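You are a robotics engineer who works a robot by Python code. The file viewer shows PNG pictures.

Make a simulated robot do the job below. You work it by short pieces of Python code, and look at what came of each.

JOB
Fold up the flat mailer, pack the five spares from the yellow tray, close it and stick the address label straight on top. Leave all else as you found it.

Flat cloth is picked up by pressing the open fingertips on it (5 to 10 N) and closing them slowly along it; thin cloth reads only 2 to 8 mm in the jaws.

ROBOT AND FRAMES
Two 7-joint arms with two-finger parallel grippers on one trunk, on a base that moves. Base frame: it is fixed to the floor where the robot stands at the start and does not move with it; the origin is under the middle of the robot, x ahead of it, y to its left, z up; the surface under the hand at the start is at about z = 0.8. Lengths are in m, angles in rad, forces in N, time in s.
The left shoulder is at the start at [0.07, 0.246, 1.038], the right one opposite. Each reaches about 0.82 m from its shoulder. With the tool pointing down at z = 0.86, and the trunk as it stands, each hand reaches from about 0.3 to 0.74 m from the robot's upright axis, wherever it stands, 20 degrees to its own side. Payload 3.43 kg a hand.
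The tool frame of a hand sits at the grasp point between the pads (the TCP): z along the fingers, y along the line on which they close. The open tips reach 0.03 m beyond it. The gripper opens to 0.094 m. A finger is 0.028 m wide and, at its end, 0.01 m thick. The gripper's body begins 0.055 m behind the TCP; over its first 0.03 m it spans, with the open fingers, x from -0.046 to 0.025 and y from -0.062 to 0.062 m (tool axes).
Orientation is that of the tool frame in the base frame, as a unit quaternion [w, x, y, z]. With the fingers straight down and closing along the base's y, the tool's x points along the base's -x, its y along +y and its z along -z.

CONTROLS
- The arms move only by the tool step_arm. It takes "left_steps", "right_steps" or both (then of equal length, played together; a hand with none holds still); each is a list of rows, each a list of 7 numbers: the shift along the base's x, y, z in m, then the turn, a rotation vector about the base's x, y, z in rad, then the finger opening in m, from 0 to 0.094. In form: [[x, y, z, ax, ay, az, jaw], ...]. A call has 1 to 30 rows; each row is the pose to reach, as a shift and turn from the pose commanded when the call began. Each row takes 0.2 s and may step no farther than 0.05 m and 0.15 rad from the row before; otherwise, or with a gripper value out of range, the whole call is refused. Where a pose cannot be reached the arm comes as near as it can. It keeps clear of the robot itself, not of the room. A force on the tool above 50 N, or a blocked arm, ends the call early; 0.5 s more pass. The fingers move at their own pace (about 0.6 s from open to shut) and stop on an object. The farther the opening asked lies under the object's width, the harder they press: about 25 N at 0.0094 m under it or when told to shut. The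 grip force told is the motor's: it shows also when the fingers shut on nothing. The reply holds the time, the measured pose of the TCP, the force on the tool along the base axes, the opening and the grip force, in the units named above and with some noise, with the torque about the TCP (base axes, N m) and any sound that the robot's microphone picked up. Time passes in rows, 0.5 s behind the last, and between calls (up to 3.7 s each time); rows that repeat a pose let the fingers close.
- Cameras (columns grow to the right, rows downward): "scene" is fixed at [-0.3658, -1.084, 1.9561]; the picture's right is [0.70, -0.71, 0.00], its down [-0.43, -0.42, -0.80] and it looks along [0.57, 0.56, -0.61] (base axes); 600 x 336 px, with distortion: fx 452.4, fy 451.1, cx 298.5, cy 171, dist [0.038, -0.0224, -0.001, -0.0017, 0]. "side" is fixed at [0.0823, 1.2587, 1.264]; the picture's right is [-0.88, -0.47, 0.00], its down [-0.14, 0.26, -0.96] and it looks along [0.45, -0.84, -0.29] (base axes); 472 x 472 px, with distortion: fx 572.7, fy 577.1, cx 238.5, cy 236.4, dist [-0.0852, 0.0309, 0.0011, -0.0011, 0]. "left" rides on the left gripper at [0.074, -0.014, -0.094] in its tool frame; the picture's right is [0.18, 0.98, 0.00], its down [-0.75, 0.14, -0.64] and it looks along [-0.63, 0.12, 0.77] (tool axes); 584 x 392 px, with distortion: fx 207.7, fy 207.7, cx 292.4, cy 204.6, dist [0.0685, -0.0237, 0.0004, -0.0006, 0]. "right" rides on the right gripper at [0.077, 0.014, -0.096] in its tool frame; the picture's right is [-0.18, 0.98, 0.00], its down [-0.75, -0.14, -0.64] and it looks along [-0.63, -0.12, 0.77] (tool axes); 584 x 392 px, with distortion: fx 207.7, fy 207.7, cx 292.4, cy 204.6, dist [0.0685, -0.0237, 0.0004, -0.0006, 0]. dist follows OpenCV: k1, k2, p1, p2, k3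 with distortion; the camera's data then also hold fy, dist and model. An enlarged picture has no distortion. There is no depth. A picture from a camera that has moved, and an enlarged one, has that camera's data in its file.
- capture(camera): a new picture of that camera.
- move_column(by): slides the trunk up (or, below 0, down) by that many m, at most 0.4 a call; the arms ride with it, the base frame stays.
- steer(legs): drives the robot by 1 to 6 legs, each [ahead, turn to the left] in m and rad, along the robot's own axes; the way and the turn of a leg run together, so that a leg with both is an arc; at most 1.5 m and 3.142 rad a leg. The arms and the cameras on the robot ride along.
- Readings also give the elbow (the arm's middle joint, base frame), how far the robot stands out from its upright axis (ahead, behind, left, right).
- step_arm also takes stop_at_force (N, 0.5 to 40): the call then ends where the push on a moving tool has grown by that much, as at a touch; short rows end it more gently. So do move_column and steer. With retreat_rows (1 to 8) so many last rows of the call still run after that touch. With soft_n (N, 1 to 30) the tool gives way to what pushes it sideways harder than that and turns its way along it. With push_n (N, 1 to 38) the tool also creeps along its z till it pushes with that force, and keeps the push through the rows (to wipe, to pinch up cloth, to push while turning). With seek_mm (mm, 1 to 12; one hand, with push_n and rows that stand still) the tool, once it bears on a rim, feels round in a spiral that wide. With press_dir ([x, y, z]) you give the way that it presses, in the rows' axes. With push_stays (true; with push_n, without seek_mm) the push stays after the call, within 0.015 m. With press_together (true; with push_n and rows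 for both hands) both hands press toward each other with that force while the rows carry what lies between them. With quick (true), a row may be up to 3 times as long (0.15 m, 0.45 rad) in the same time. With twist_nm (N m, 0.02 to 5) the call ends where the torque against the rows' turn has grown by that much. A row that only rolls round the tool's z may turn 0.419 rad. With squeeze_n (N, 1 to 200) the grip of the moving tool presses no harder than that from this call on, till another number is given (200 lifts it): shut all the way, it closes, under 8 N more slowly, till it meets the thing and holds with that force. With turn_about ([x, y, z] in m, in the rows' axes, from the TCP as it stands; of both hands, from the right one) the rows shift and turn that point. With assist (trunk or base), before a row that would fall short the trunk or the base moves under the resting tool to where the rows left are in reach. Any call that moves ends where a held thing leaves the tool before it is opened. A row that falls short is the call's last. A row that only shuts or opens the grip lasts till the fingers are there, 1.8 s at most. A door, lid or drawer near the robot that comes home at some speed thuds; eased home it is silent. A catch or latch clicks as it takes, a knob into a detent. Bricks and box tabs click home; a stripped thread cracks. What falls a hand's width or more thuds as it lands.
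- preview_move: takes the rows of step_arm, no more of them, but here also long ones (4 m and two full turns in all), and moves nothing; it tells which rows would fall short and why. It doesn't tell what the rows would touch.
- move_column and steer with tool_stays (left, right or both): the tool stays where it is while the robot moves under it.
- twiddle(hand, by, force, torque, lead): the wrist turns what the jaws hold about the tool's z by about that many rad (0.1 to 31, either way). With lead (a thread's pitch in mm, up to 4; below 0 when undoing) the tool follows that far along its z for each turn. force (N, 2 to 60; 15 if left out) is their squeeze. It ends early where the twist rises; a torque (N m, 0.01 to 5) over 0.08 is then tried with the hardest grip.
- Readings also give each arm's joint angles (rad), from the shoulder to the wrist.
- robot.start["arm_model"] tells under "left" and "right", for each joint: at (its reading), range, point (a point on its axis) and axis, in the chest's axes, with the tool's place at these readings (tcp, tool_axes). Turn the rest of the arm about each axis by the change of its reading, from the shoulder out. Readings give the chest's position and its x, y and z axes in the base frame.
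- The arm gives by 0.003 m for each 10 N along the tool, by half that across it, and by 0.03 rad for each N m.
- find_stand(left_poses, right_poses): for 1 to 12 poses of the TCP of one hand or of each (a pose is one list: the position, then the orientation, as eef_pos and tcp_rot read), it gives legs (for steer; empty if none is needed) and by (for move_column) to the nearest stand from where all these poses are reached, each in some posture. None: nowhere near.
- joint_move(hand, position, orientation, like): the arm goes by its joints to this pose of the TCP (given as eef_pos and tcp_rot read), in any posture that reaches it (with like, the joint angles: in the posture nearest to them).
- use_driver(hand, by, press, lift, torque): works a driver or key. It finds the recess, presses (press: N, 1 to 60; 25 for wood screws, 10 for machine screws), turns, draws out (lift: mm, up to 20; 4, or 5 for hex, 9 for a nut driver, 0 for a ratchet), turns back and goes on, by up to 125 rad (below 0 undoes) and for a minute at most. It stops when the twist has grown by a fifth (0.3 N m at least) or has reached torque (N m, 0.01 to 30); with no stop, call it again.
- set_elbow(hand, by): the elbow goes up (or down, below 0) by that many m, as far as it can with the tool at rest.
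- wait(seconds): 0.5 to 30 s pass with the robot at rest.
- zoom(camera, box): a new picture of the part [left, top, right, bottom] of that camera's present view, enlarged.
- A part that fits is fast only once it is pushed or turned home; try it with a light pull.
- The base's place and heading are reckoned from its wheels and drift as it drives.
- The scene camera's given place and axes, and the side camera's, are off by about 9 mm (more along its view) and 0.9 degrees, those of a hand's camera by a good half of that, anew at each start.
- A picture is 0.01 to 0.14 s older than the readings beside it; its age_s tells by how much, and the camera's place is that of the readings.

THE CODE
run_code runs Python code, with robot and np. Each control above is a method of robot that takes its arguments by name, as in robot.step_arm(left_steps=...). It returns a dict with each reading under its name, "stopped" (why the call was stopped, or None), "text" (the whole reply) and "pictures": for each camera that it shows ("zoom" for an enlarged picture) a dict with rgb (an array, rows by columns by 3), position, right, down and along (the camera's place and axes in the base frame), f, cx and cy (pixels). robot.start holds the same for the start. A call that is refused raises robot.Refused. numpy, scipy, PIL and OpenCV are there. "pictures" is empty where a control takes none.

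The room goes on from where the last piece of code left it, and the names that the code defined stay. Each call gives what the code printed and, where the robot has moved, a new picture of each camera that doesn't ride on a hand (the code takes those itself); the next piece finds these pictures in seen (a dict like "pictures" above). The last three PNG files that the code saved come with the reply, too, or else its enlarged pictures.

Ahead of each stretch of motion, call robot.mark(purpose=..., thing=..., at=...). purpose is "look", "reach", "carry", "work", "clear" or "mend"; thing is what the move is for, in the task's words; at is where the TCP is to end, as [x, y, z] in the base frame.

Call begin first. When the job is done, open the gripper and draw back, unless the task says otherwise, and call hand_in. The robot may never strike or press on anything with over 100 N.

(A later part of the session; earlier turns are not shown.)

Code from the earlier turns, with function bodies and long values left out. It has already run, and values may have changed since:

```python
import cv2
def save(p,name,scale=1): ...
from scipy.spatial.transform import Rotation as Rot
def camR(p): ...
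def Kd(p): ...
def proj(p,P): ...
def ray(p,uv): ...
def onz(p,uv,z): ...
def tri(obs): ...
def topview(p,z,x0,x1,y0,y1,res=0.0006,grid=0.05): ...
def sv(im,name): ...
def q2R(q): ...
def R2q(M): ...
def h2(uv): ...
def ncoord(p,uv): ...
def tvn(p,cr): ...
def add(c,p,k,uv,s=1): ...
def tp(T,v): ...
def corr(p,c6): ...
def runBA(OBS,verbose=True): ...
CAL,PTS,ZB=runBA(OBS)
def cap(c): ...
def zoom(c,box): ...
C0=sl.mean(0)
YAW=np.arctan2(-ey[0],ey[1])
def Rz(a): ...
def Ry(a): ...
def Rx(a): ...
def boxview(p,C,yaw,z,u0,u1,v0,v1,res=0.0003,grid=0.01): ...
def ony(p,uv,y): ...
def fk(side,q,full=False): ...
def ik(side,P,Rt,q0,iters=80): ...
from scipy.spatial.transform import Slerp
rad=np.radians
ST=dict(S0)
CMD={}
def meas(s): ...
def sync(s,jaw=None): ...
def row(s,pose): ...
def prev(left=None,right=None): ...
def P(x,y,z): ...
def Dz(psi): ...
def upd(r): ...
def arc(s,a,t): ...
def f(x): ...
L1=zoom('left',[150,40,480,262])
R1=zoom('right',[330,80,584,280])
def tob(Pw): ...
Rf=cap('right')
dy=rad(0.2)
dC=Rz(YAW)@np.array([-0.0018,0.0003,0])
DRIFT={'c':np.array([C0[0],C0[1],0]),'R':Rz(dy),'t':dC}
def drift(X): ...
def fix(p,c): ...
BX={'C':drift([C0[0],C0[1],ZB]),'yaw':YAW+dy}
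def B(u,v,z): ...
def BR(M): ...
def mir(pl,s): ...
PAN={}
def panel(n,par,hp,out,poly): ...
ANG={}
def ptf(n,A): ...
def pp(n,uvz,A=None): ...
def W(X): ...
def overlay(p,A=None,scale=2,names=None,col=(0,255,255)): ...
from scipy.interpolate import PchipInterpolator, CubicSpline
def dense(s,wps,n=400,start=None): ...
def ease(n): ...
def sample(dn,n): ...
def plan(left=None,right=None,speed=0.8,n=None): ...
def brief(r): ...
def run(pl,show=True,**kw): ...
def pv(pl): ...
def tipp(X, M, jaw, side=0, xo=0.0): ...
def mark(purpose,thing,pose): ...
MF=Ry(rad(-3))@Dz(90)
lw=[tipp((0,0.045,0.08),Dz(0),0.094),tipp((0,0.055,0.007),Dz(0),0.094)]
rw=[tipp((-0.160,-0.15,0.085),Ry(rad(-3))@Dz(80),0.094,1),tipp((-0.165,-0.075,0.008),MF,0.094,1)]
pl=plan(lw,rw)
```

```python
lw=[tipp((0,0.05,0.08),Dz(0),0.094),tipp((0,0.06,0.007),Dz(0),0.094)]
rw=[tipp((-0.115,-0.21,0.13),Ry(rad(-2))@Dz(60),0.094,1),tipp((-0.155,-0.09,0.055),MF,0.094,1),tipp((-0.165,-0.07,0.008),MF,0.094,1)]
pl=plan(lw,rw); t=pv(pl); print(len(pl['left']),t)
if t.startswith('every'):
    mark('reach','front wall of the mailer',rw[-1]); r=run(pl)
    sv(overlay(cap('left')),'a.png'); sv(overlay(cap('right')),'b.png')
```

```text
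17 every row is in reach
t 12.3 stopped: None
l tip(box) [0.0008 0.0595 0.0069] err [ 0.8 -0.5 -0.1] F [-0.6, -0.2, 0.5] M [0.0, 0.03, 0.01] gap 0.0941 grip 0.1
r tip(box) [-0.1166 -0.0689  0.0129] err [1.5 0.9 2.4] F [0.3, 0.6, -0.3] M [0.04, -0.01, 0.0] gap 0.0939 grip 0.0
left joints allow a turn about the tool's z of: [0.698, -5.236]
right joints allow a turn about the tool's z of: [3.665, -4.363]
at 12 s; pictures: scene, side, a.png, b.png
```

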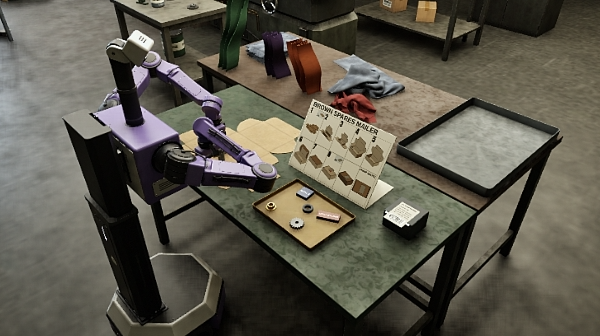

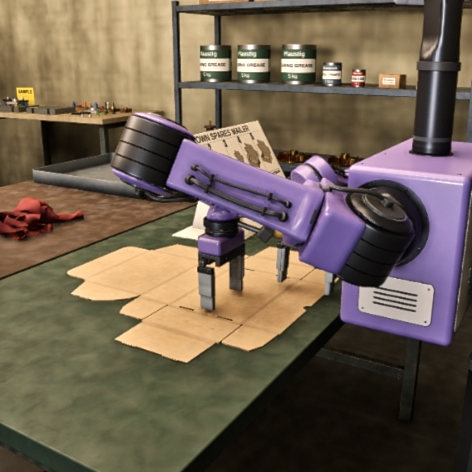

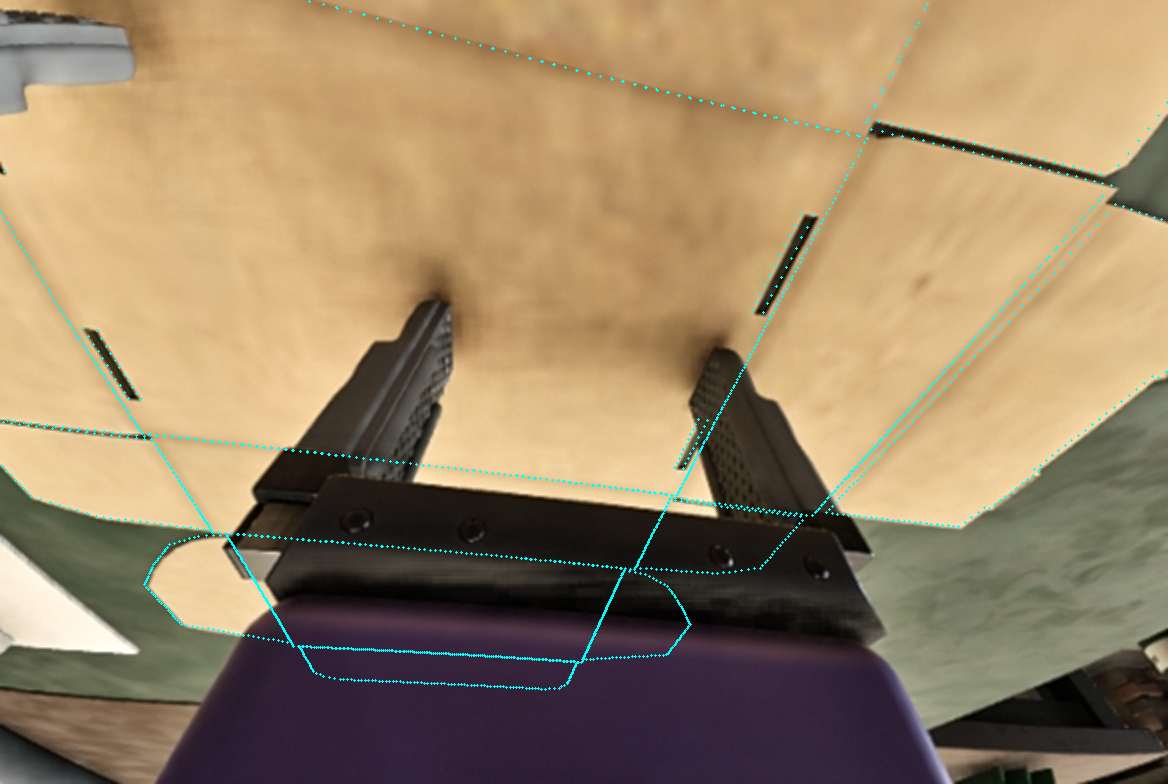

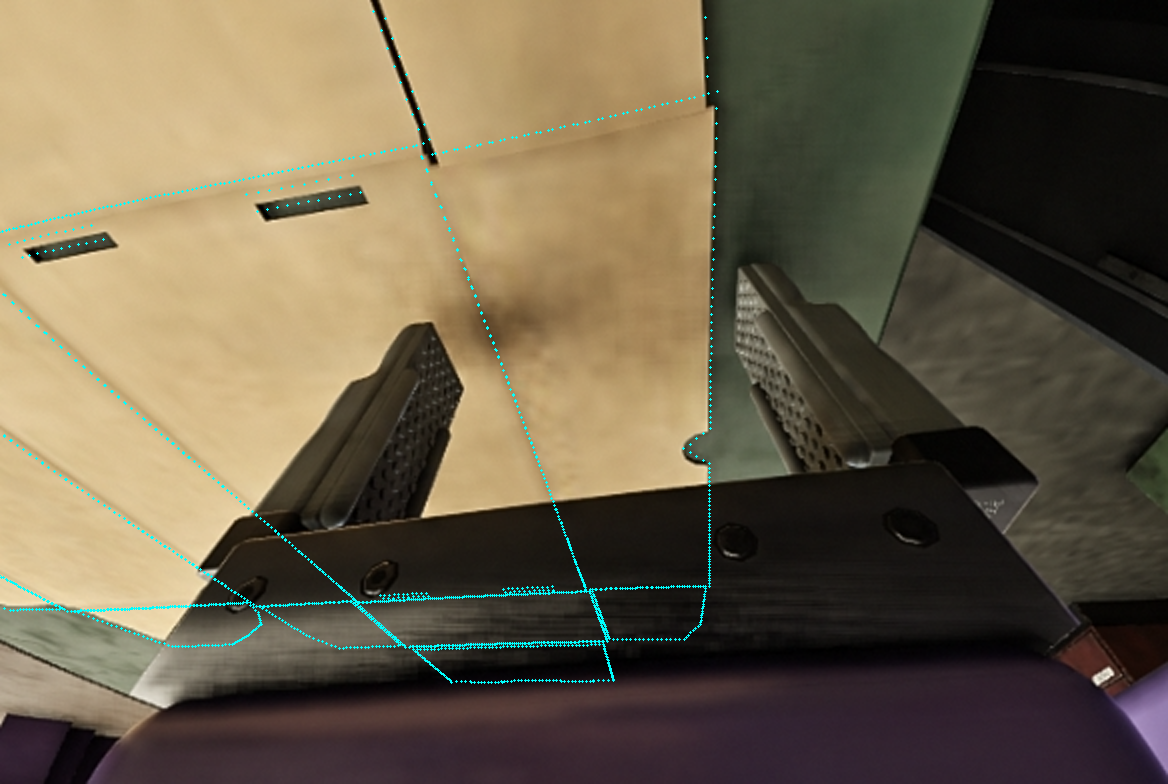

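```python
def hold(s,n=15,rows=7,**kw):
    return run({s:[CMD[s]]*rows},push_n=n,push_stays=True,**kw)
def shift(pose,d,jaw=None): return (pose[0]+Rz(BX['yaw'])@np.array(d,float),pose[1],pose[2] if jaw is None else jaw)
def touch(s,d,f=3,step=0.002,**kw):
    n=int(np.ceil(np.linalg.norm(d)/step)); p=CMD[s]
    return run({s:[shift(p,np.array(d)*(i+1)/n) for i in range(n)]},stop_at_force=f,**kw)
def padedge(s,side):
    p,Rm=meas(s); return tob(p+0.03*Rm[:,2]+side*ST[s+'_finger_gap']/2*Rm[:,1])[0]
mark('work','hold the mailer floor down',tipp((0,0.06,0),Dz(0),0.094))
r=hold('left',15); print(r['text'][-400:])
print(padedge('right',1),padedge('right',-1))
mark('reach','front wall of the mailer',tipp((-0.165,-0.07,-0.002),MF,0.094,1))
r=touch('right',(0,0,-0.018),f=3,step=0.003); print(padedge('right',1),padedge('right',-1))
```

```text
t 13.8 stopped: None
l tip(box) [0.0006 0.0591 0.0022] err [0. 0. 0.] F [0.8, 1.5, 15.1] M [0.12, 0.03, -0.01] gap 0.0941 grip 0.1
r tip(box) [-0.1185 -0.0699  0.0114] err [-0.6  0.1  0.9] F [0.0, -0.2, -0.4] M [0.01, -0.02, 0.01] gap 0.0939 grip 0.0
left_mean force: [0.45, 1.73, 11.55]
right_mean force: [-0.14, 0.0, -0.31]
left joints allow a turn about the tool's z of: [0.698, -6.109]
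1.845, 2.44, -0.946, -2.311, 0.988]
right_elbow: [0.4761, -0.086, 0.9526]
left joints allow a turn about the tool's z of: [0.698, -6.109]
trunk travel left (down, up): [-0.618, 0.222]
robot x, y, heading: [0.1897, 0.3208, -0.045]
stands out: [0.469, 0.272, 0.431, 0.465]
chest position: [0.1864, 0.3235, 1.0373]
chest axes: [[0.999, -0.0452, 0.0012], [0.0452, 0.999, -0.0002], [-0.0012, 0.0002, 1.0]]
[-0.1654 -0.07    0.0087] [-0.0717 -0.0697  0.014 ]
t 15.4 stopped: stopped in row 5 (right hand): the force on the tool changed by as much as was asked; the commanded pose now lies on the row's line, as far along as the tool got
l tip(box) [0.0006 0.0591 0.0022] err [0. 0. 0.] F [-0.4, 3.9, 14.7] M [0.1, 0.06, -0.03] gap 0.0941 grip 0.0
r tip(box) [-0.1184 -0.0685  0.0017] err [0. 0. 0.] F [-0.2, -0.8, 0.1] M [0.02, -0.01, 0.01] gap 0.0939 grip 0.0
right joints allow a turn about the tool's z of: [2.269, -4.189]
stopped in row 5 (right hand): the force on the tool changed by as much as was asked; the commanded pose now lies on the row's line, as far along as the tool got
[-0.1653 -0.0688 -0.0008] [-0.0715 -0.0682  0.0041]
at 15 s; pictures: scene, side
```

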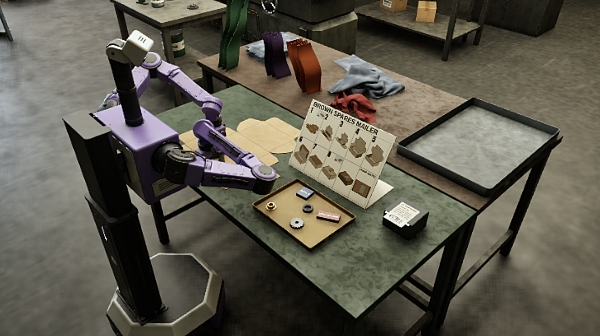

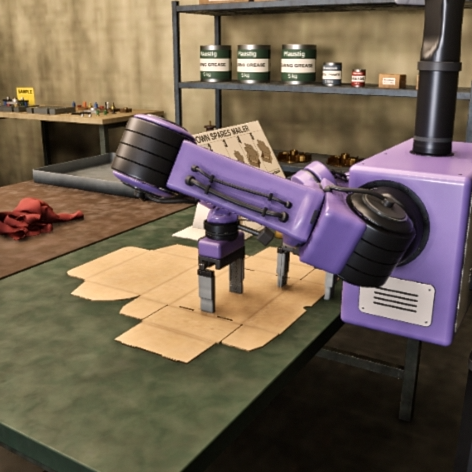

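```python
BX['C'][2]=0.803; ZB=0.803
mark('reach','front wall of the mailer',shift(CMD['right'],(0.008,0,0)))
r=touch('right',(0.012,0,0),f=3,step=0.0015); print(padedge('right',1),padedge('right',-1))
z=zoom('right',[320,100,440,200]); sv(overlay(z),'a.png')
z=zoom('side',[265,240,355,330]); sv(overlay(z),'b.png')
```

```text
t 17.5 stopped: stopped in row 8 (right hand): the force on the tool changed by as much as was asked; the commanded pose now lies on the row's line, as far along as the tool got
l tip(box) [0.0007 0.059  0.0006] err [ 0.1 -0.1  0. ] F [1.0, 2.7, 14.2] M [0.07, 0.08, 0.02] gap 0.0941 grip 0.1
r tip(box) [-0.1118 -0.0682  0.0008] err [0. 0. 0.] F [-1.6, -0.3, 0.0] M [-0.04, 0.03, 0.03] gap 0.0939 grip 0.1
right joints allow a turn about the tool's z of: [2.269, -4.189]
stopped in row 8 (right hand): the force on the tool changed by as much as was asked; the commanded pose now lies on the row's line, as far along as the tool got
[-0.1586 -0.0684 -0.0015] [-0.0649 -0.068   0.0032]
at 17 s; pictures: scene, side, a.png, b.png
```

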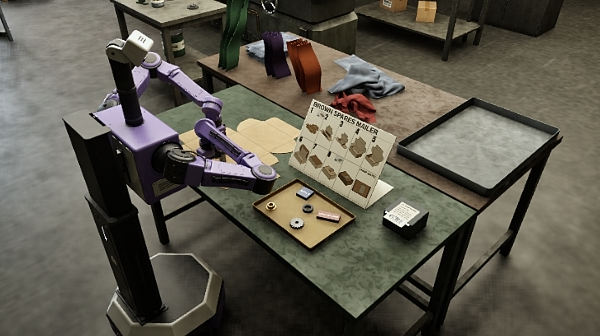

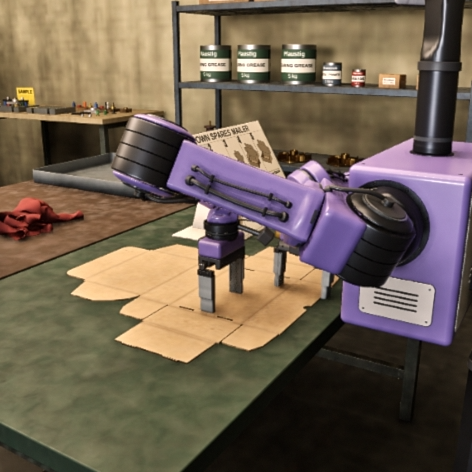

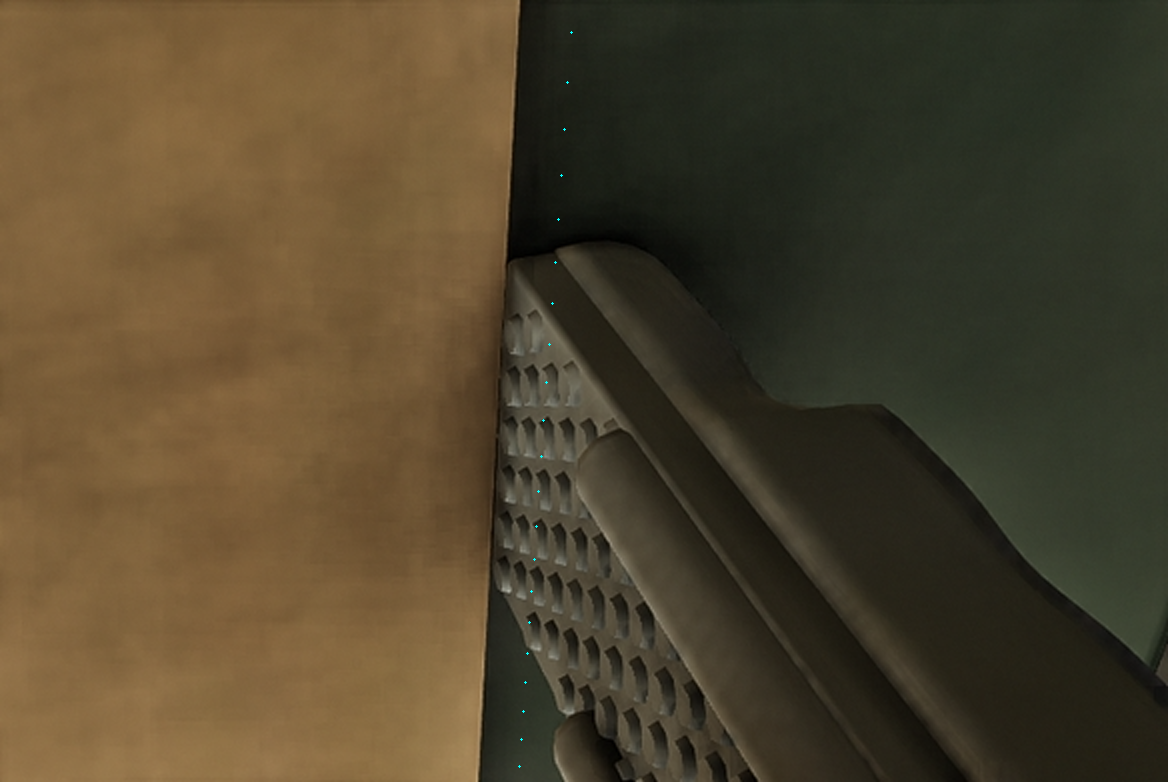

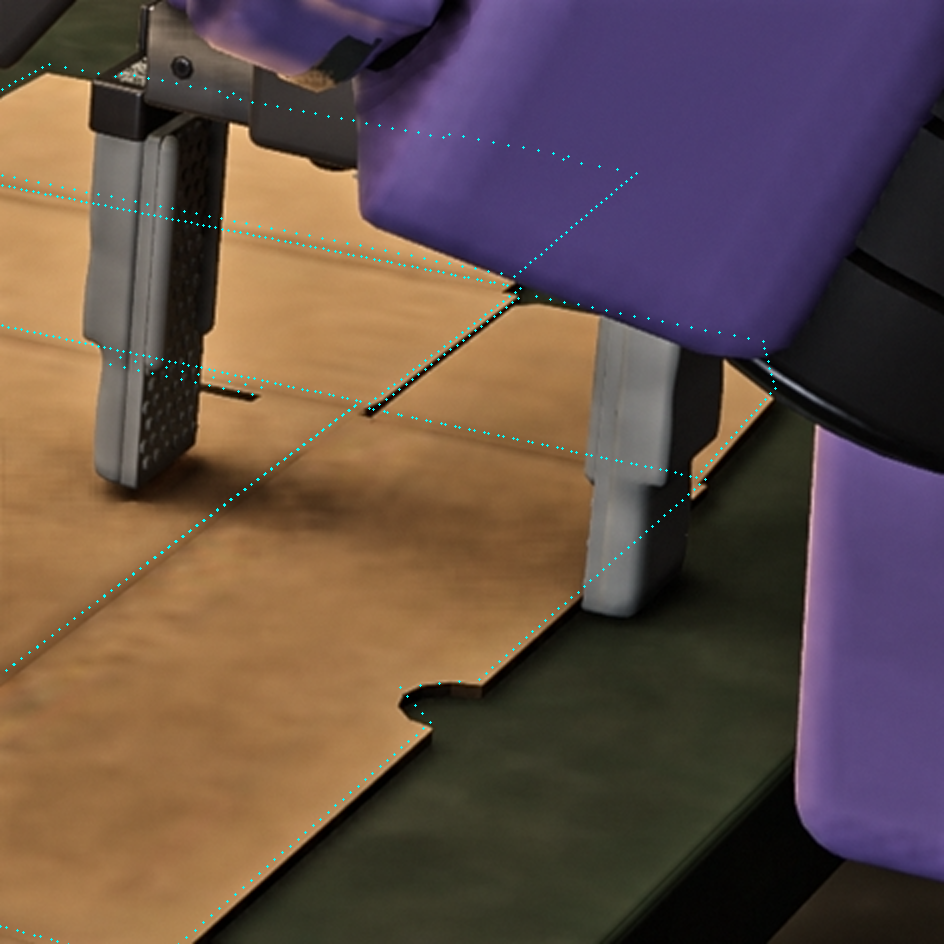

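```python
def arcpt(h,p,axis,th): return np.array(h)+Rot.from_rotvec(np.array(axis,float)*rad(th)).apply(np.array(p)-np.array(h))
e0=padedge('right',1); h=np.array([-0.081,e0[1],-0.0013]); p0=e0+np.array([0.0013,0,-0.0005])
rows=[tipp(p0,MF,0.094,1)]*2
ths=[2,6,12,19,26,33,40,46,50]
for th in ths:
    rows.append(tipp(arcpt(h,p0+np.array([0.001*th/50,0,0]),(0,1,0),th),MF,0.094,1))
mark('work','fold up the front wall',rows[-1])
r=run({'right':rows}); print(padedge('right',1))
ANG['front']=50
sv(overlay(cap('right')),'a.png'); sv(overlay(zoom('side',[190,220,360,370])),'b.png'); save(zoom('right',[320,100,440,200]),'c.png',2)
```

```text
t 20.7 stopped: None
l tip(box) [0.0008 0.0589 0.0006] err [ 0.2 -0.2  0. ] F [0.9, 2.1, 14.4] M [0.11, 0.05, 0.07] gap 0.0941 grip 0.1
r tip(box) [-0.0809 -0.0701  0.0575] err [ 2.  -1.5 -1. ] F [0.0, -0.4, 0.3] M [0.0, 0.04, 0.0] gap 0.0939 grip 0.1
right joints allow a turn about the tool's z of: [3.491, -4.189]
[-0.1277 -0.0699  0.0547]
at 21 s; pictures: scene, side, a.png, b.png, c.png
```

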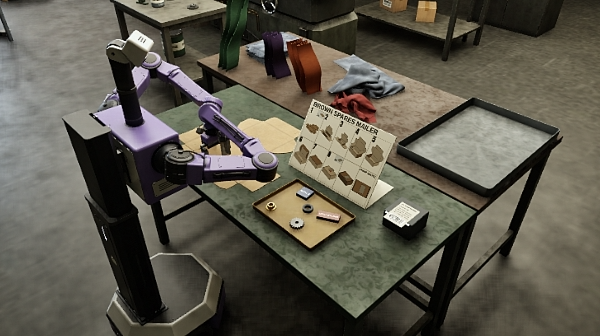

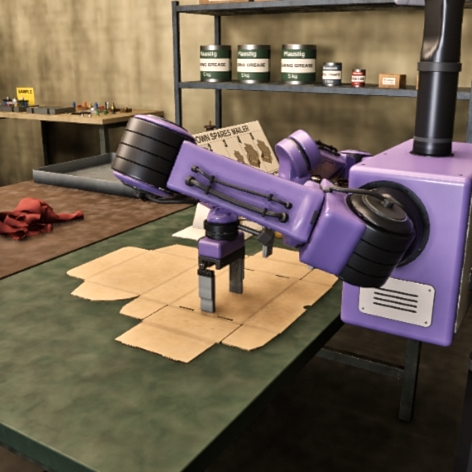

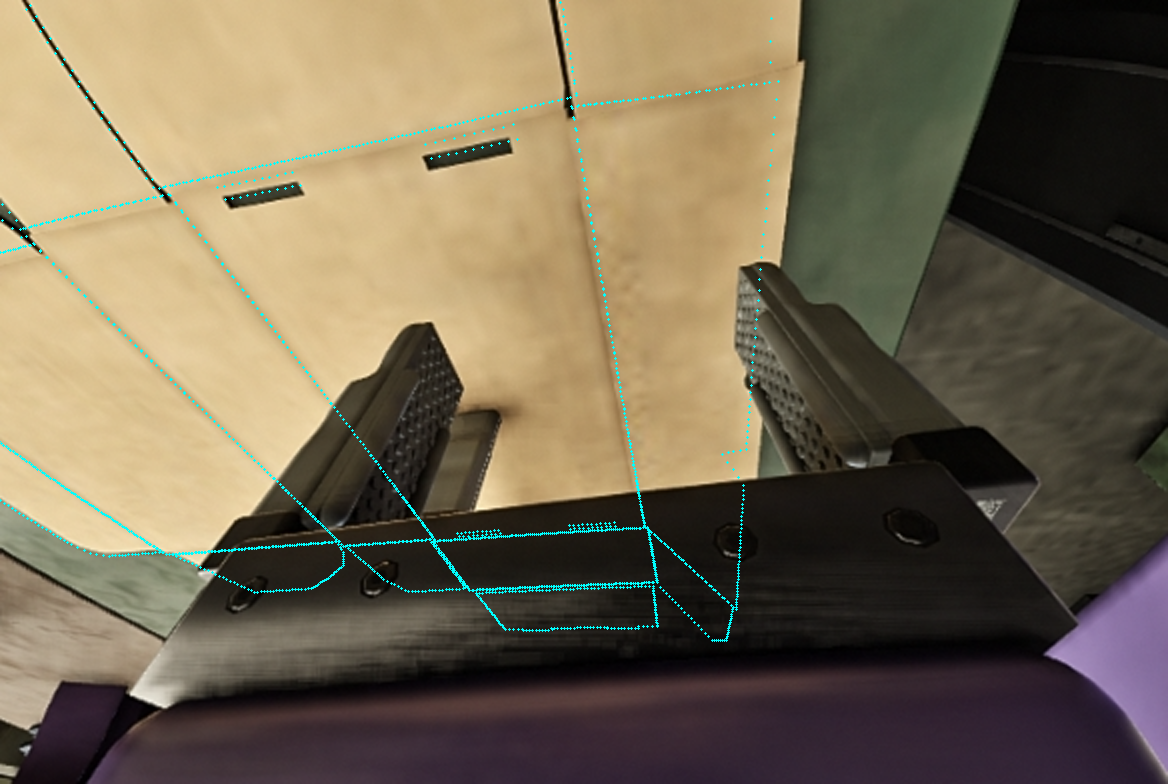

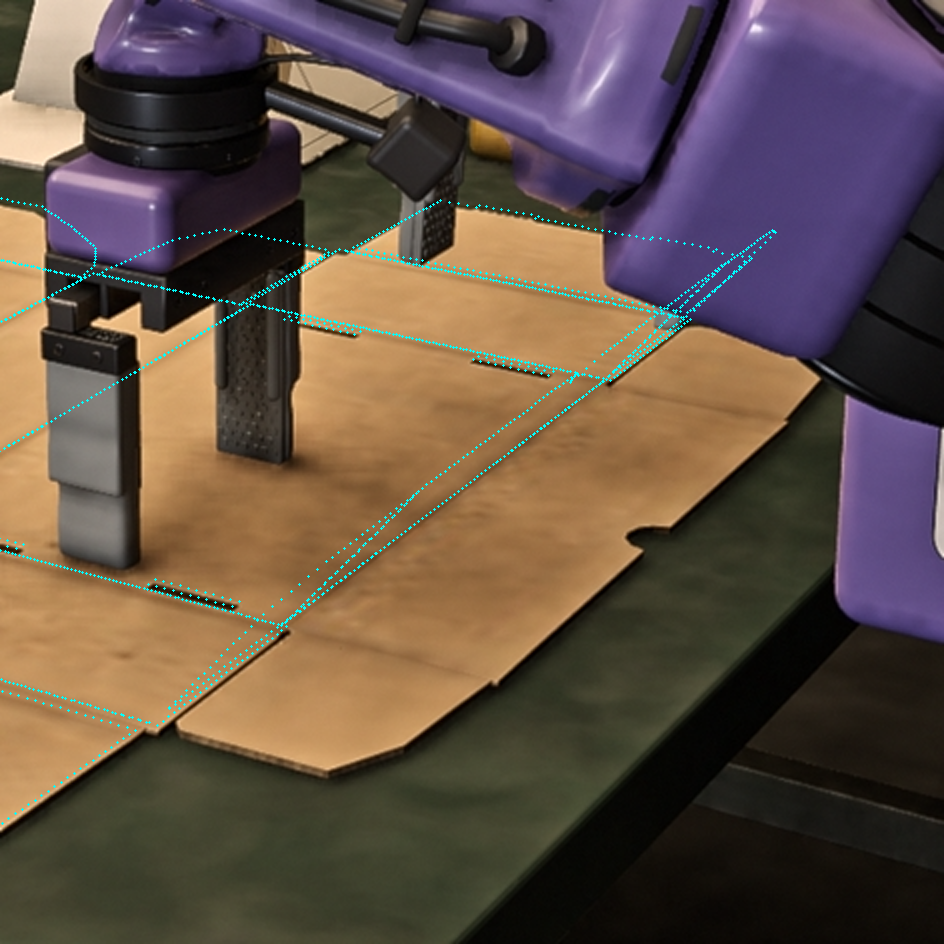

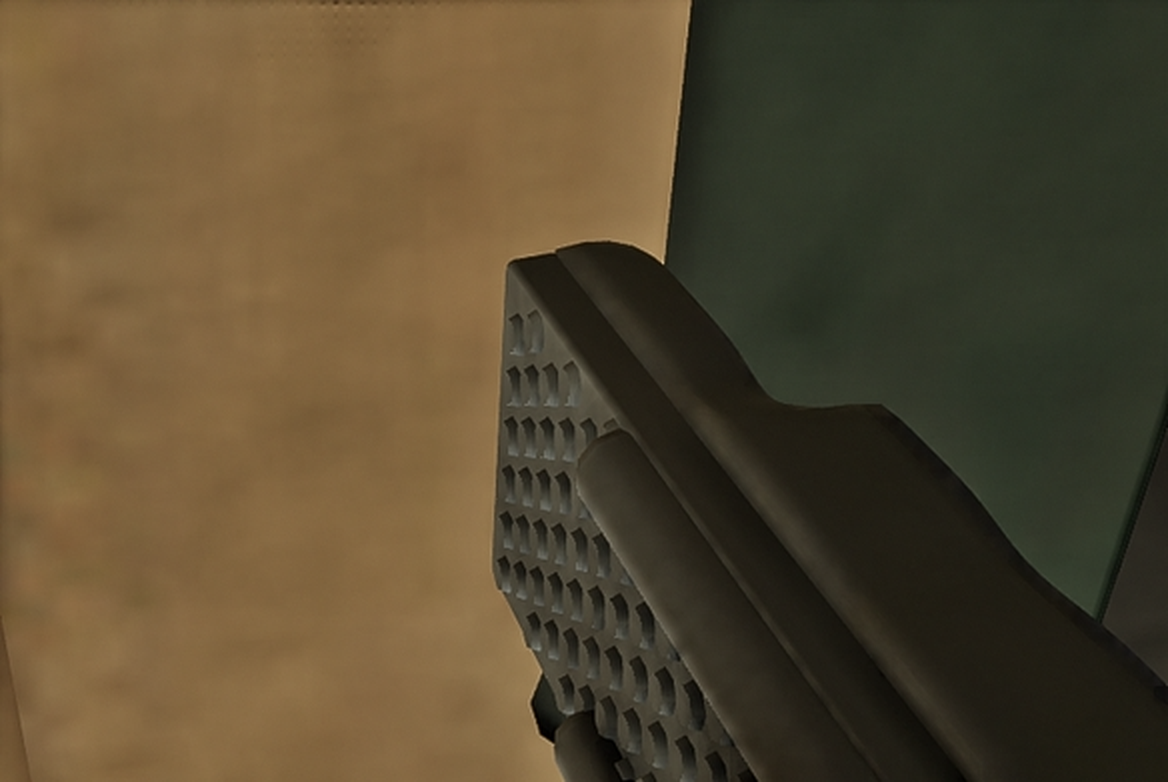

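```python
ANG['front']=0
z=zoom('side',[200,280,300,370]); save(z,'a.png',2)
z=zoom('side',[265,240,355,330]); save(z,'b.png',2)
print(r['text'])
```

```text
clock: 20.7
left_eef_pos: [0.5989, 0.3632, 0.8336]
left_tcp_rot: [0.001, 0.016, 1.0, 0.0]
left_contact_force: [0.9, 2.1, 14.4]
left_still pressing with: 15
left_moment: [0.11, 0.05, 0.07]
left_finger_gap: 0.0941
left_gripper_force: 0.1
left_joint angles: [2.011, 0.49, 1.096, 2.0, 1.433, 1.408, -2.164]
left_elbow: [0.5219, 0.669, 1.1401]
right_eef_pos: [0.5108, 0.2376, 0.8904]
right_tcp_rot: [0.018, -0.692, 0.721, -0.023]
right_contact_force: [0.0, -0.4, 0.3]
right_moment: [0.0, 0.04, 0.0]
right_finger_gap: 0.0939
right_gripper_force: 0.1
right_joint angles: [1.363, 0.634, 1.887, 2.321, -0.766, -2.32, 0.929]
right_elbow: [0.4855, -0.0848, 0.9952]
right joints allow a turn about the tool's z of: [3.491, -4.189]
trunk travel left (down, up): [-0.618, 0.222]
robot x, y, heading: [0.1897, 0.3208, -0.045]
stands out: [0.469, 0.272, 0.431, 0.465]
chest position: [0.187, 0.323, 1.0383]
chest axes: [[0.999, -0.0452, 0.0011], [0.0452, 0.999, -0.0001], [-0.0011, 0.0001, 1.0]]
at 21 s; pictures: a.png, b.png
```

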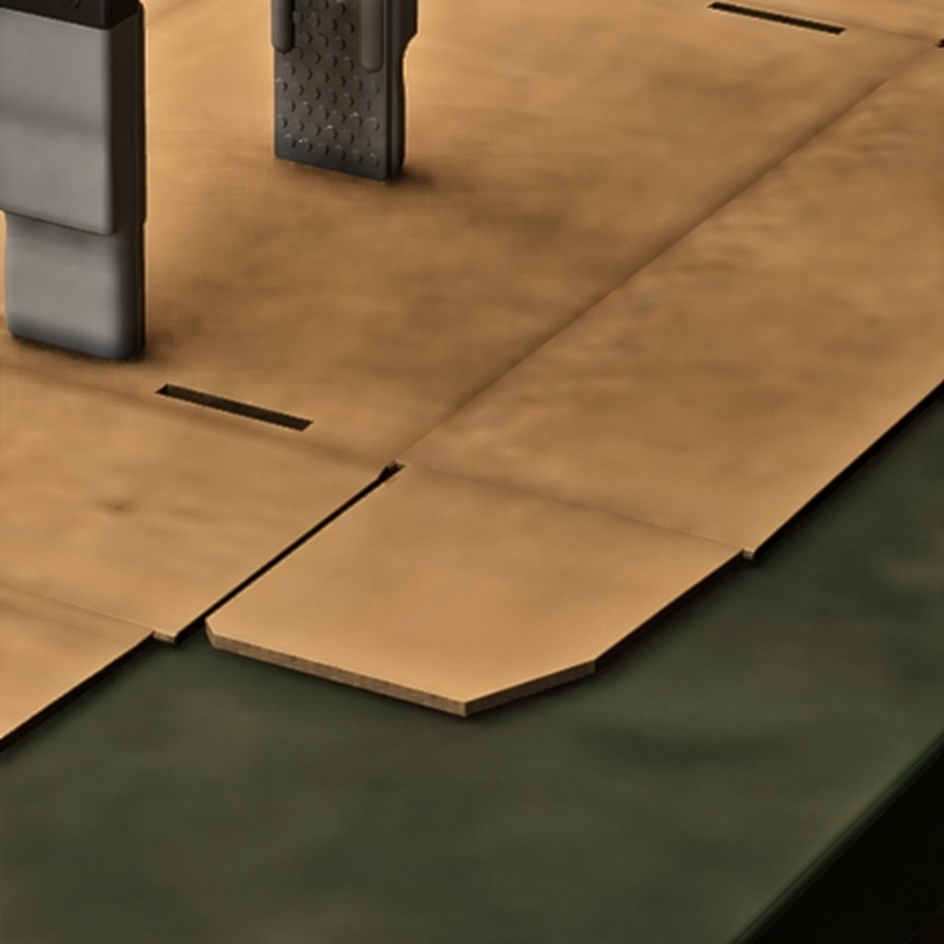

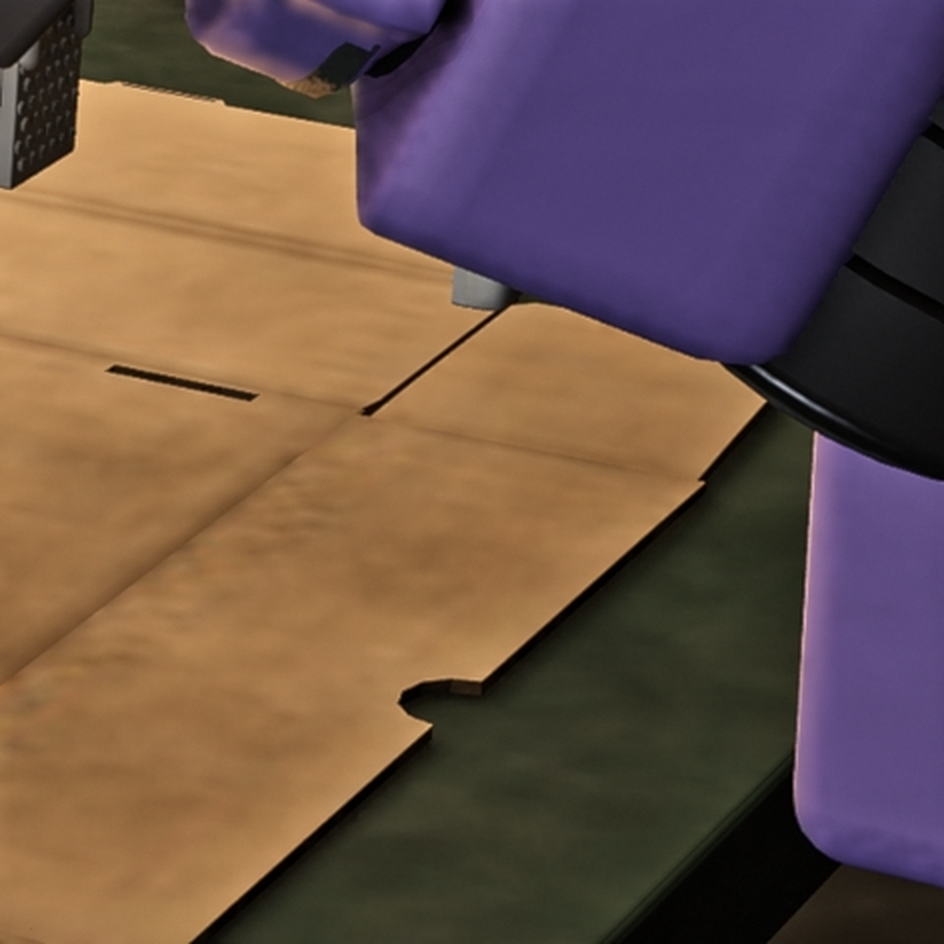

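```python
MF=Ry(rad(-2.4))@Dz(90)
rw=[tipp((-0.158,-0.06,0.03),MF,0.094,1),tipp((-0.1625,-0.056,0.003),MF,0.094,1)]
mark('mend','front wall of the mailer',rw[-1])
r=run(plan(right=rw,speed=0.4),show=False)
r=hold('left',25,rows=4)
r=touch('right',(0,0,-0.009),f=4,step=0.002); print(padedge('right',1),padedge('right',-1))
U=[float(x) for x in Rz(BX['yaw'])[:,0]]
mark('work','fold up the front wall',shift(CMD['right'],(0.005,0,0.012)))
r=run({'right':[CMD['right']]*7},push_n=7,press_dir=U); print(padedge('right',1),padedge('right',-1))
za=zoom('side',[265,240,355,330]); save(za,'a.png',2)
```

```text
t 23.3 stopped: None
l tip(box) [0.0008 0.0589 0.0005] err [0. 0. 0.] F [-0.3, 4.1, 26.3] M [0.19, 0.1, 0.0] gap 0.0941 grip 0.1
r tip(box) [-0.1156 -0.0551  0.0044] err [-0.3  0.9 -0.5] F [0.2, 0.3, 1.1] M [-0.01, 0.03, 0.02] gap 0.0939 grip 0.0
left_mean force: [0.39, 2.84, 21.6]
right_mean force: [0.08, -0.08, -0.03]
left joints allow a turn about the tool's z of: [0.873, -6.109]
t 24.8 stopped: stopped in row 5 (right hand): the force on the tool changed by as much as was asked; the commanded pose now lies on the row's line, as far along as the tool got
l tip(box) [0.0008 0.0589 0.0005] err [0. 0. 0.] F [0.0, 3.2, 24.6] M [0.12, 0.07, 0.05] gap 0.0941 grip 0.0
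r tip(box) [-0.1155 -0.0581 -0.0004] err [0. 0. 0.] F [-0.3, -0.5, 0.3] M [-0.01, -0.02, -0.02] gap 0.0939 grip 0.1
right joints allow a turn about the tool's z of: [2.269, -4.363]
stopped in row 5 (right hand): the force on the tool changed by as much as was asked; the commanded pose now lies on the row's line, as far along as the tool got
[-0.1624 -0.0578 -0.0024] [-0.0686 -0.0583  0.0017]
t 26.4 stopped: None
l tip(box) [0.0009 0.0589 0.0005] err [0. 0. 0.] F [1.1, 4.0, 23.0] M [0.15, 0.06, 0.04] gap 0.0941 grip 0.0
r tip(box) [-0.1098 -0.0557 -0.0012] err [0. 0. 0.] F [-7.2, -1.4, 0.1] M [0.0, 0.22, 0.09] gap 0.0939 grip 0.1
left_mean force: [1.3, 3.48, 23.5]
right_mean force: [-2.93, 0.16, 0.14]
right joints allow a turn about the tool's z of: [2.269, -4.189]
[-0.1567 -0.0556 -0.003 ] [-0.0629 -0.0559  0.0006]
at 26 s; pictures: scene, side, a.png
```

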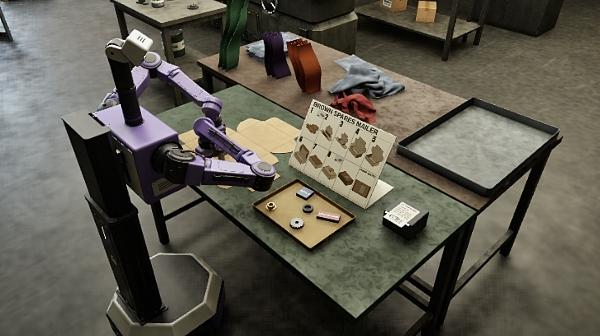

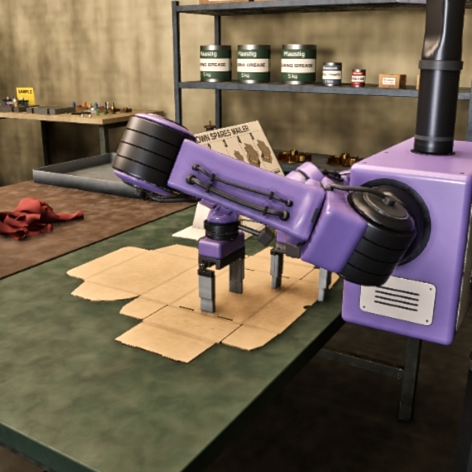

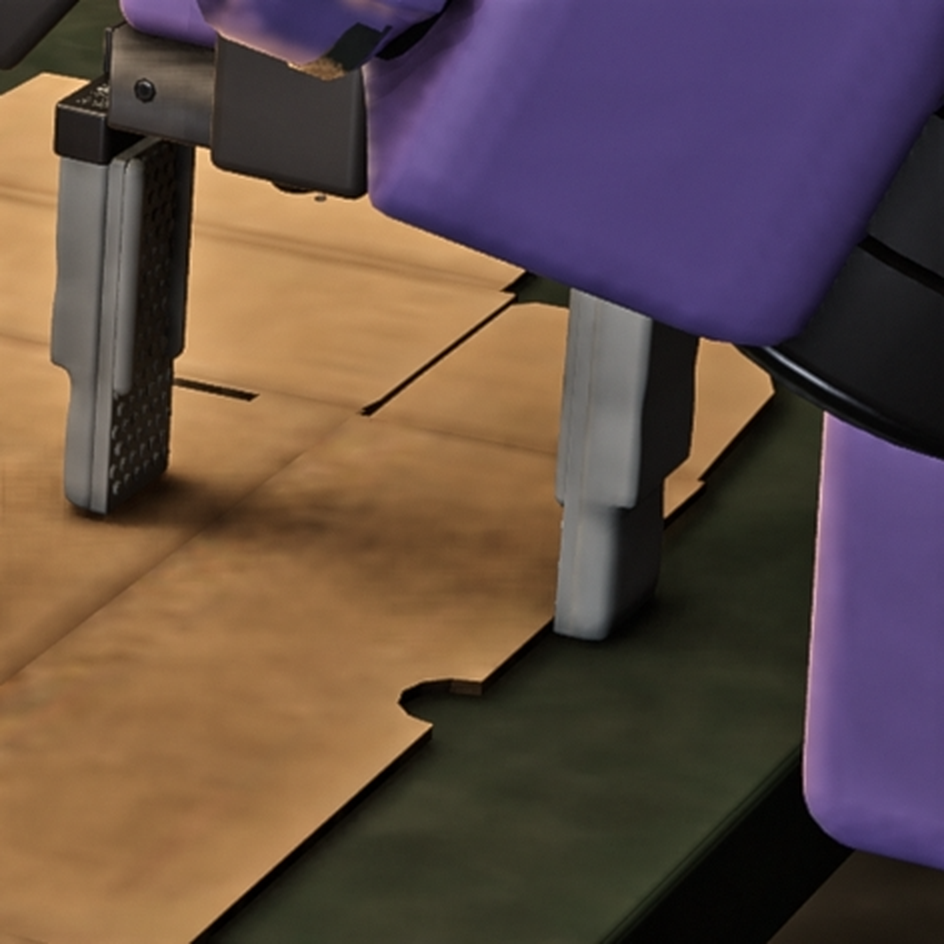

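```python
p=CMD['right']
rows=[shift(p,(0.0771*(1-np.cos(np.arcsin(z/0.0771))),0,z)) for z in (0.002,0.005,0.009,0.012)]
r=run({'right':rows},push_n=7,press_dir=U); print(padedge('right',1),padedge('right',-1))
za=zoom('side',[265,240,355,330]); save(za,'a.png',2)
save(zoom('right',[340,115,400,165]),'b.png',2)
```

```text
t 27.7 stopped: None
l tip(box) [0.001  0.0588 0.0005] err [ 0.1 -0.1  0. ] F [1.7, 4.5, 25.9] M [0.16, 0.12, 0.06] gap 0.0941 grip 0.0
r tip(box) [-0.1087 -0.0561  0.0111] err [0. 0. 0.] F [-6.6, -0.8, -2.0] M [-0.04, 0.1, 0.06] gap 0.0939 grip 0.6
right joints allow a turn about the tool's z of: [3.665, -4.363]
[-0.1556 -0.056   0.0093] [-0.0617 -0.0562  0.013 ]
at 28 s; pictures: scene, side, a.png, b.png
```

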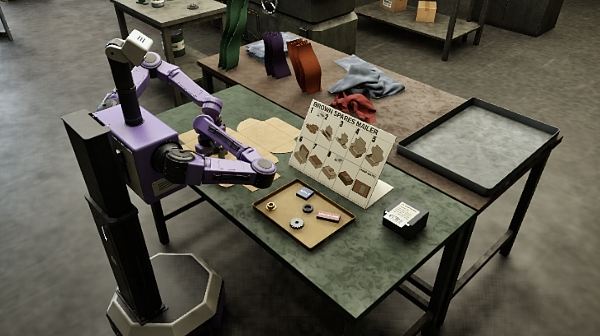

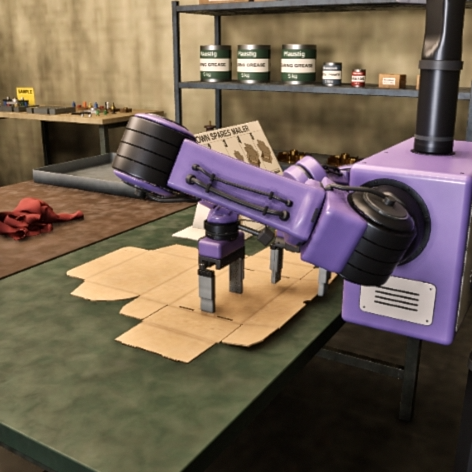

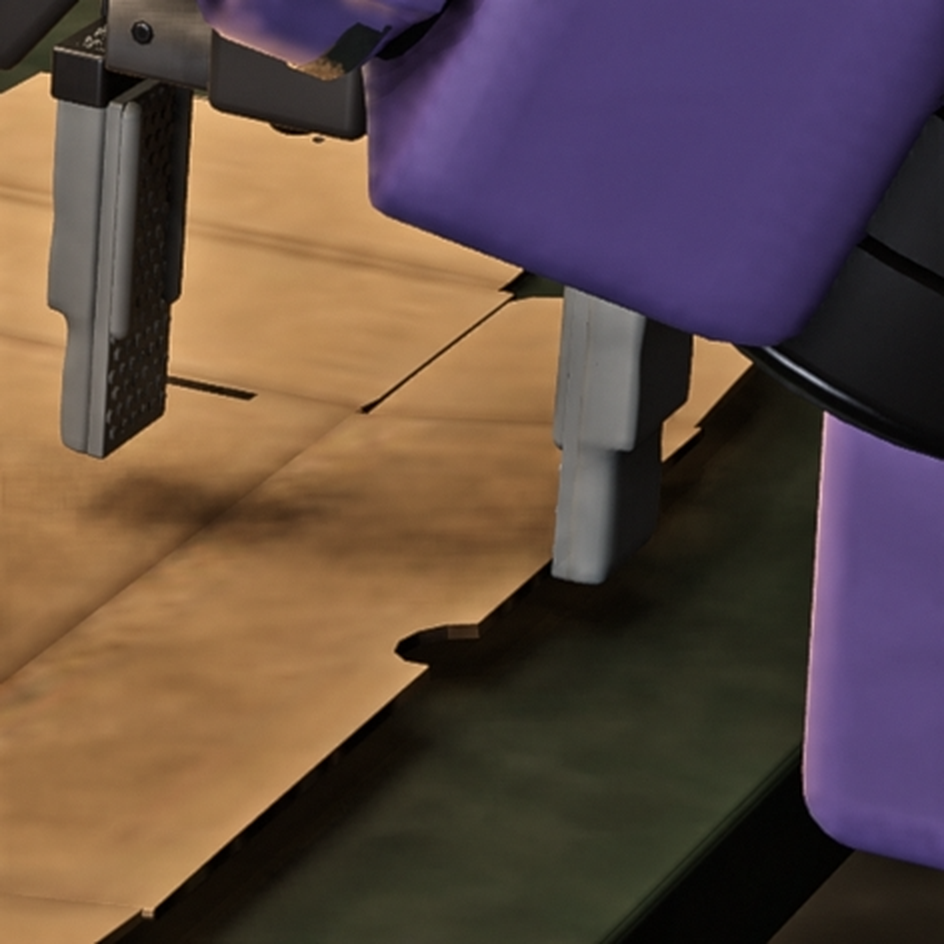

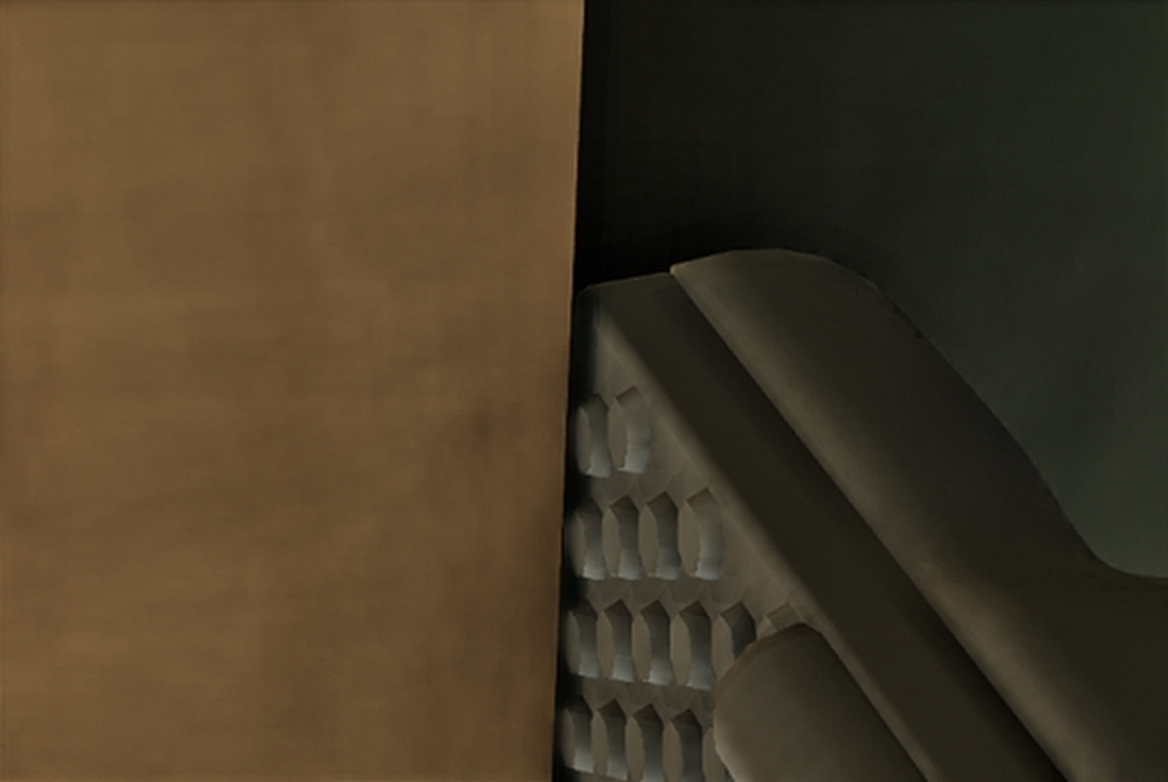

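```python
p=CMD['right']; Lw=0.0771; t0=np.arcsin(0.012/Lw)
rows=[shift(p,(Lw*(np.cos(t0)-np.cos(rad(t))),0,Lw*(np.sin(rad(t))-np.sin(t0)))) for t in (12,16,21,26,31,36,41,45,48,50)]
mark('work','fold up the front wall',rows[-1])
r=run({'right':rows},push_n=7,press_dir=U); print(padedge('right',1),padedge('right',-1))
ANG['front']=50
sv(overlay(zoom('side',[190,220,360,370])),'a.png')
save(zoom('right',[340,115,400,165]),'b.png',2); sv(overlay(cap('right')),'c.png')
```

```text
t 30.1 stopped: None
l tip(box) [0.001  0.0586 0.0005] err [ 0.2 -0.3  0. ] F [0.4, 3.8, 26.6] M [0.19, 0.09, 0.1] gap 0.0941 grip 0.0
r tip(box) [-0.0778 -0.0559  0.06  ] err [0. 0. 0.] F [-0.9, 1.1, 0.3] M [0.05, 0.03, 0.02] gap 0.0939 grip 0.0
right joints allow a turn about the tool's z of: [3.316, -2.269]
[-0.1247 -0.0558  0.058 ] [-0.0309 -0.0561  0.0621]
at 30 s; pictures: scene, side, a.png, b.png, c.png
```

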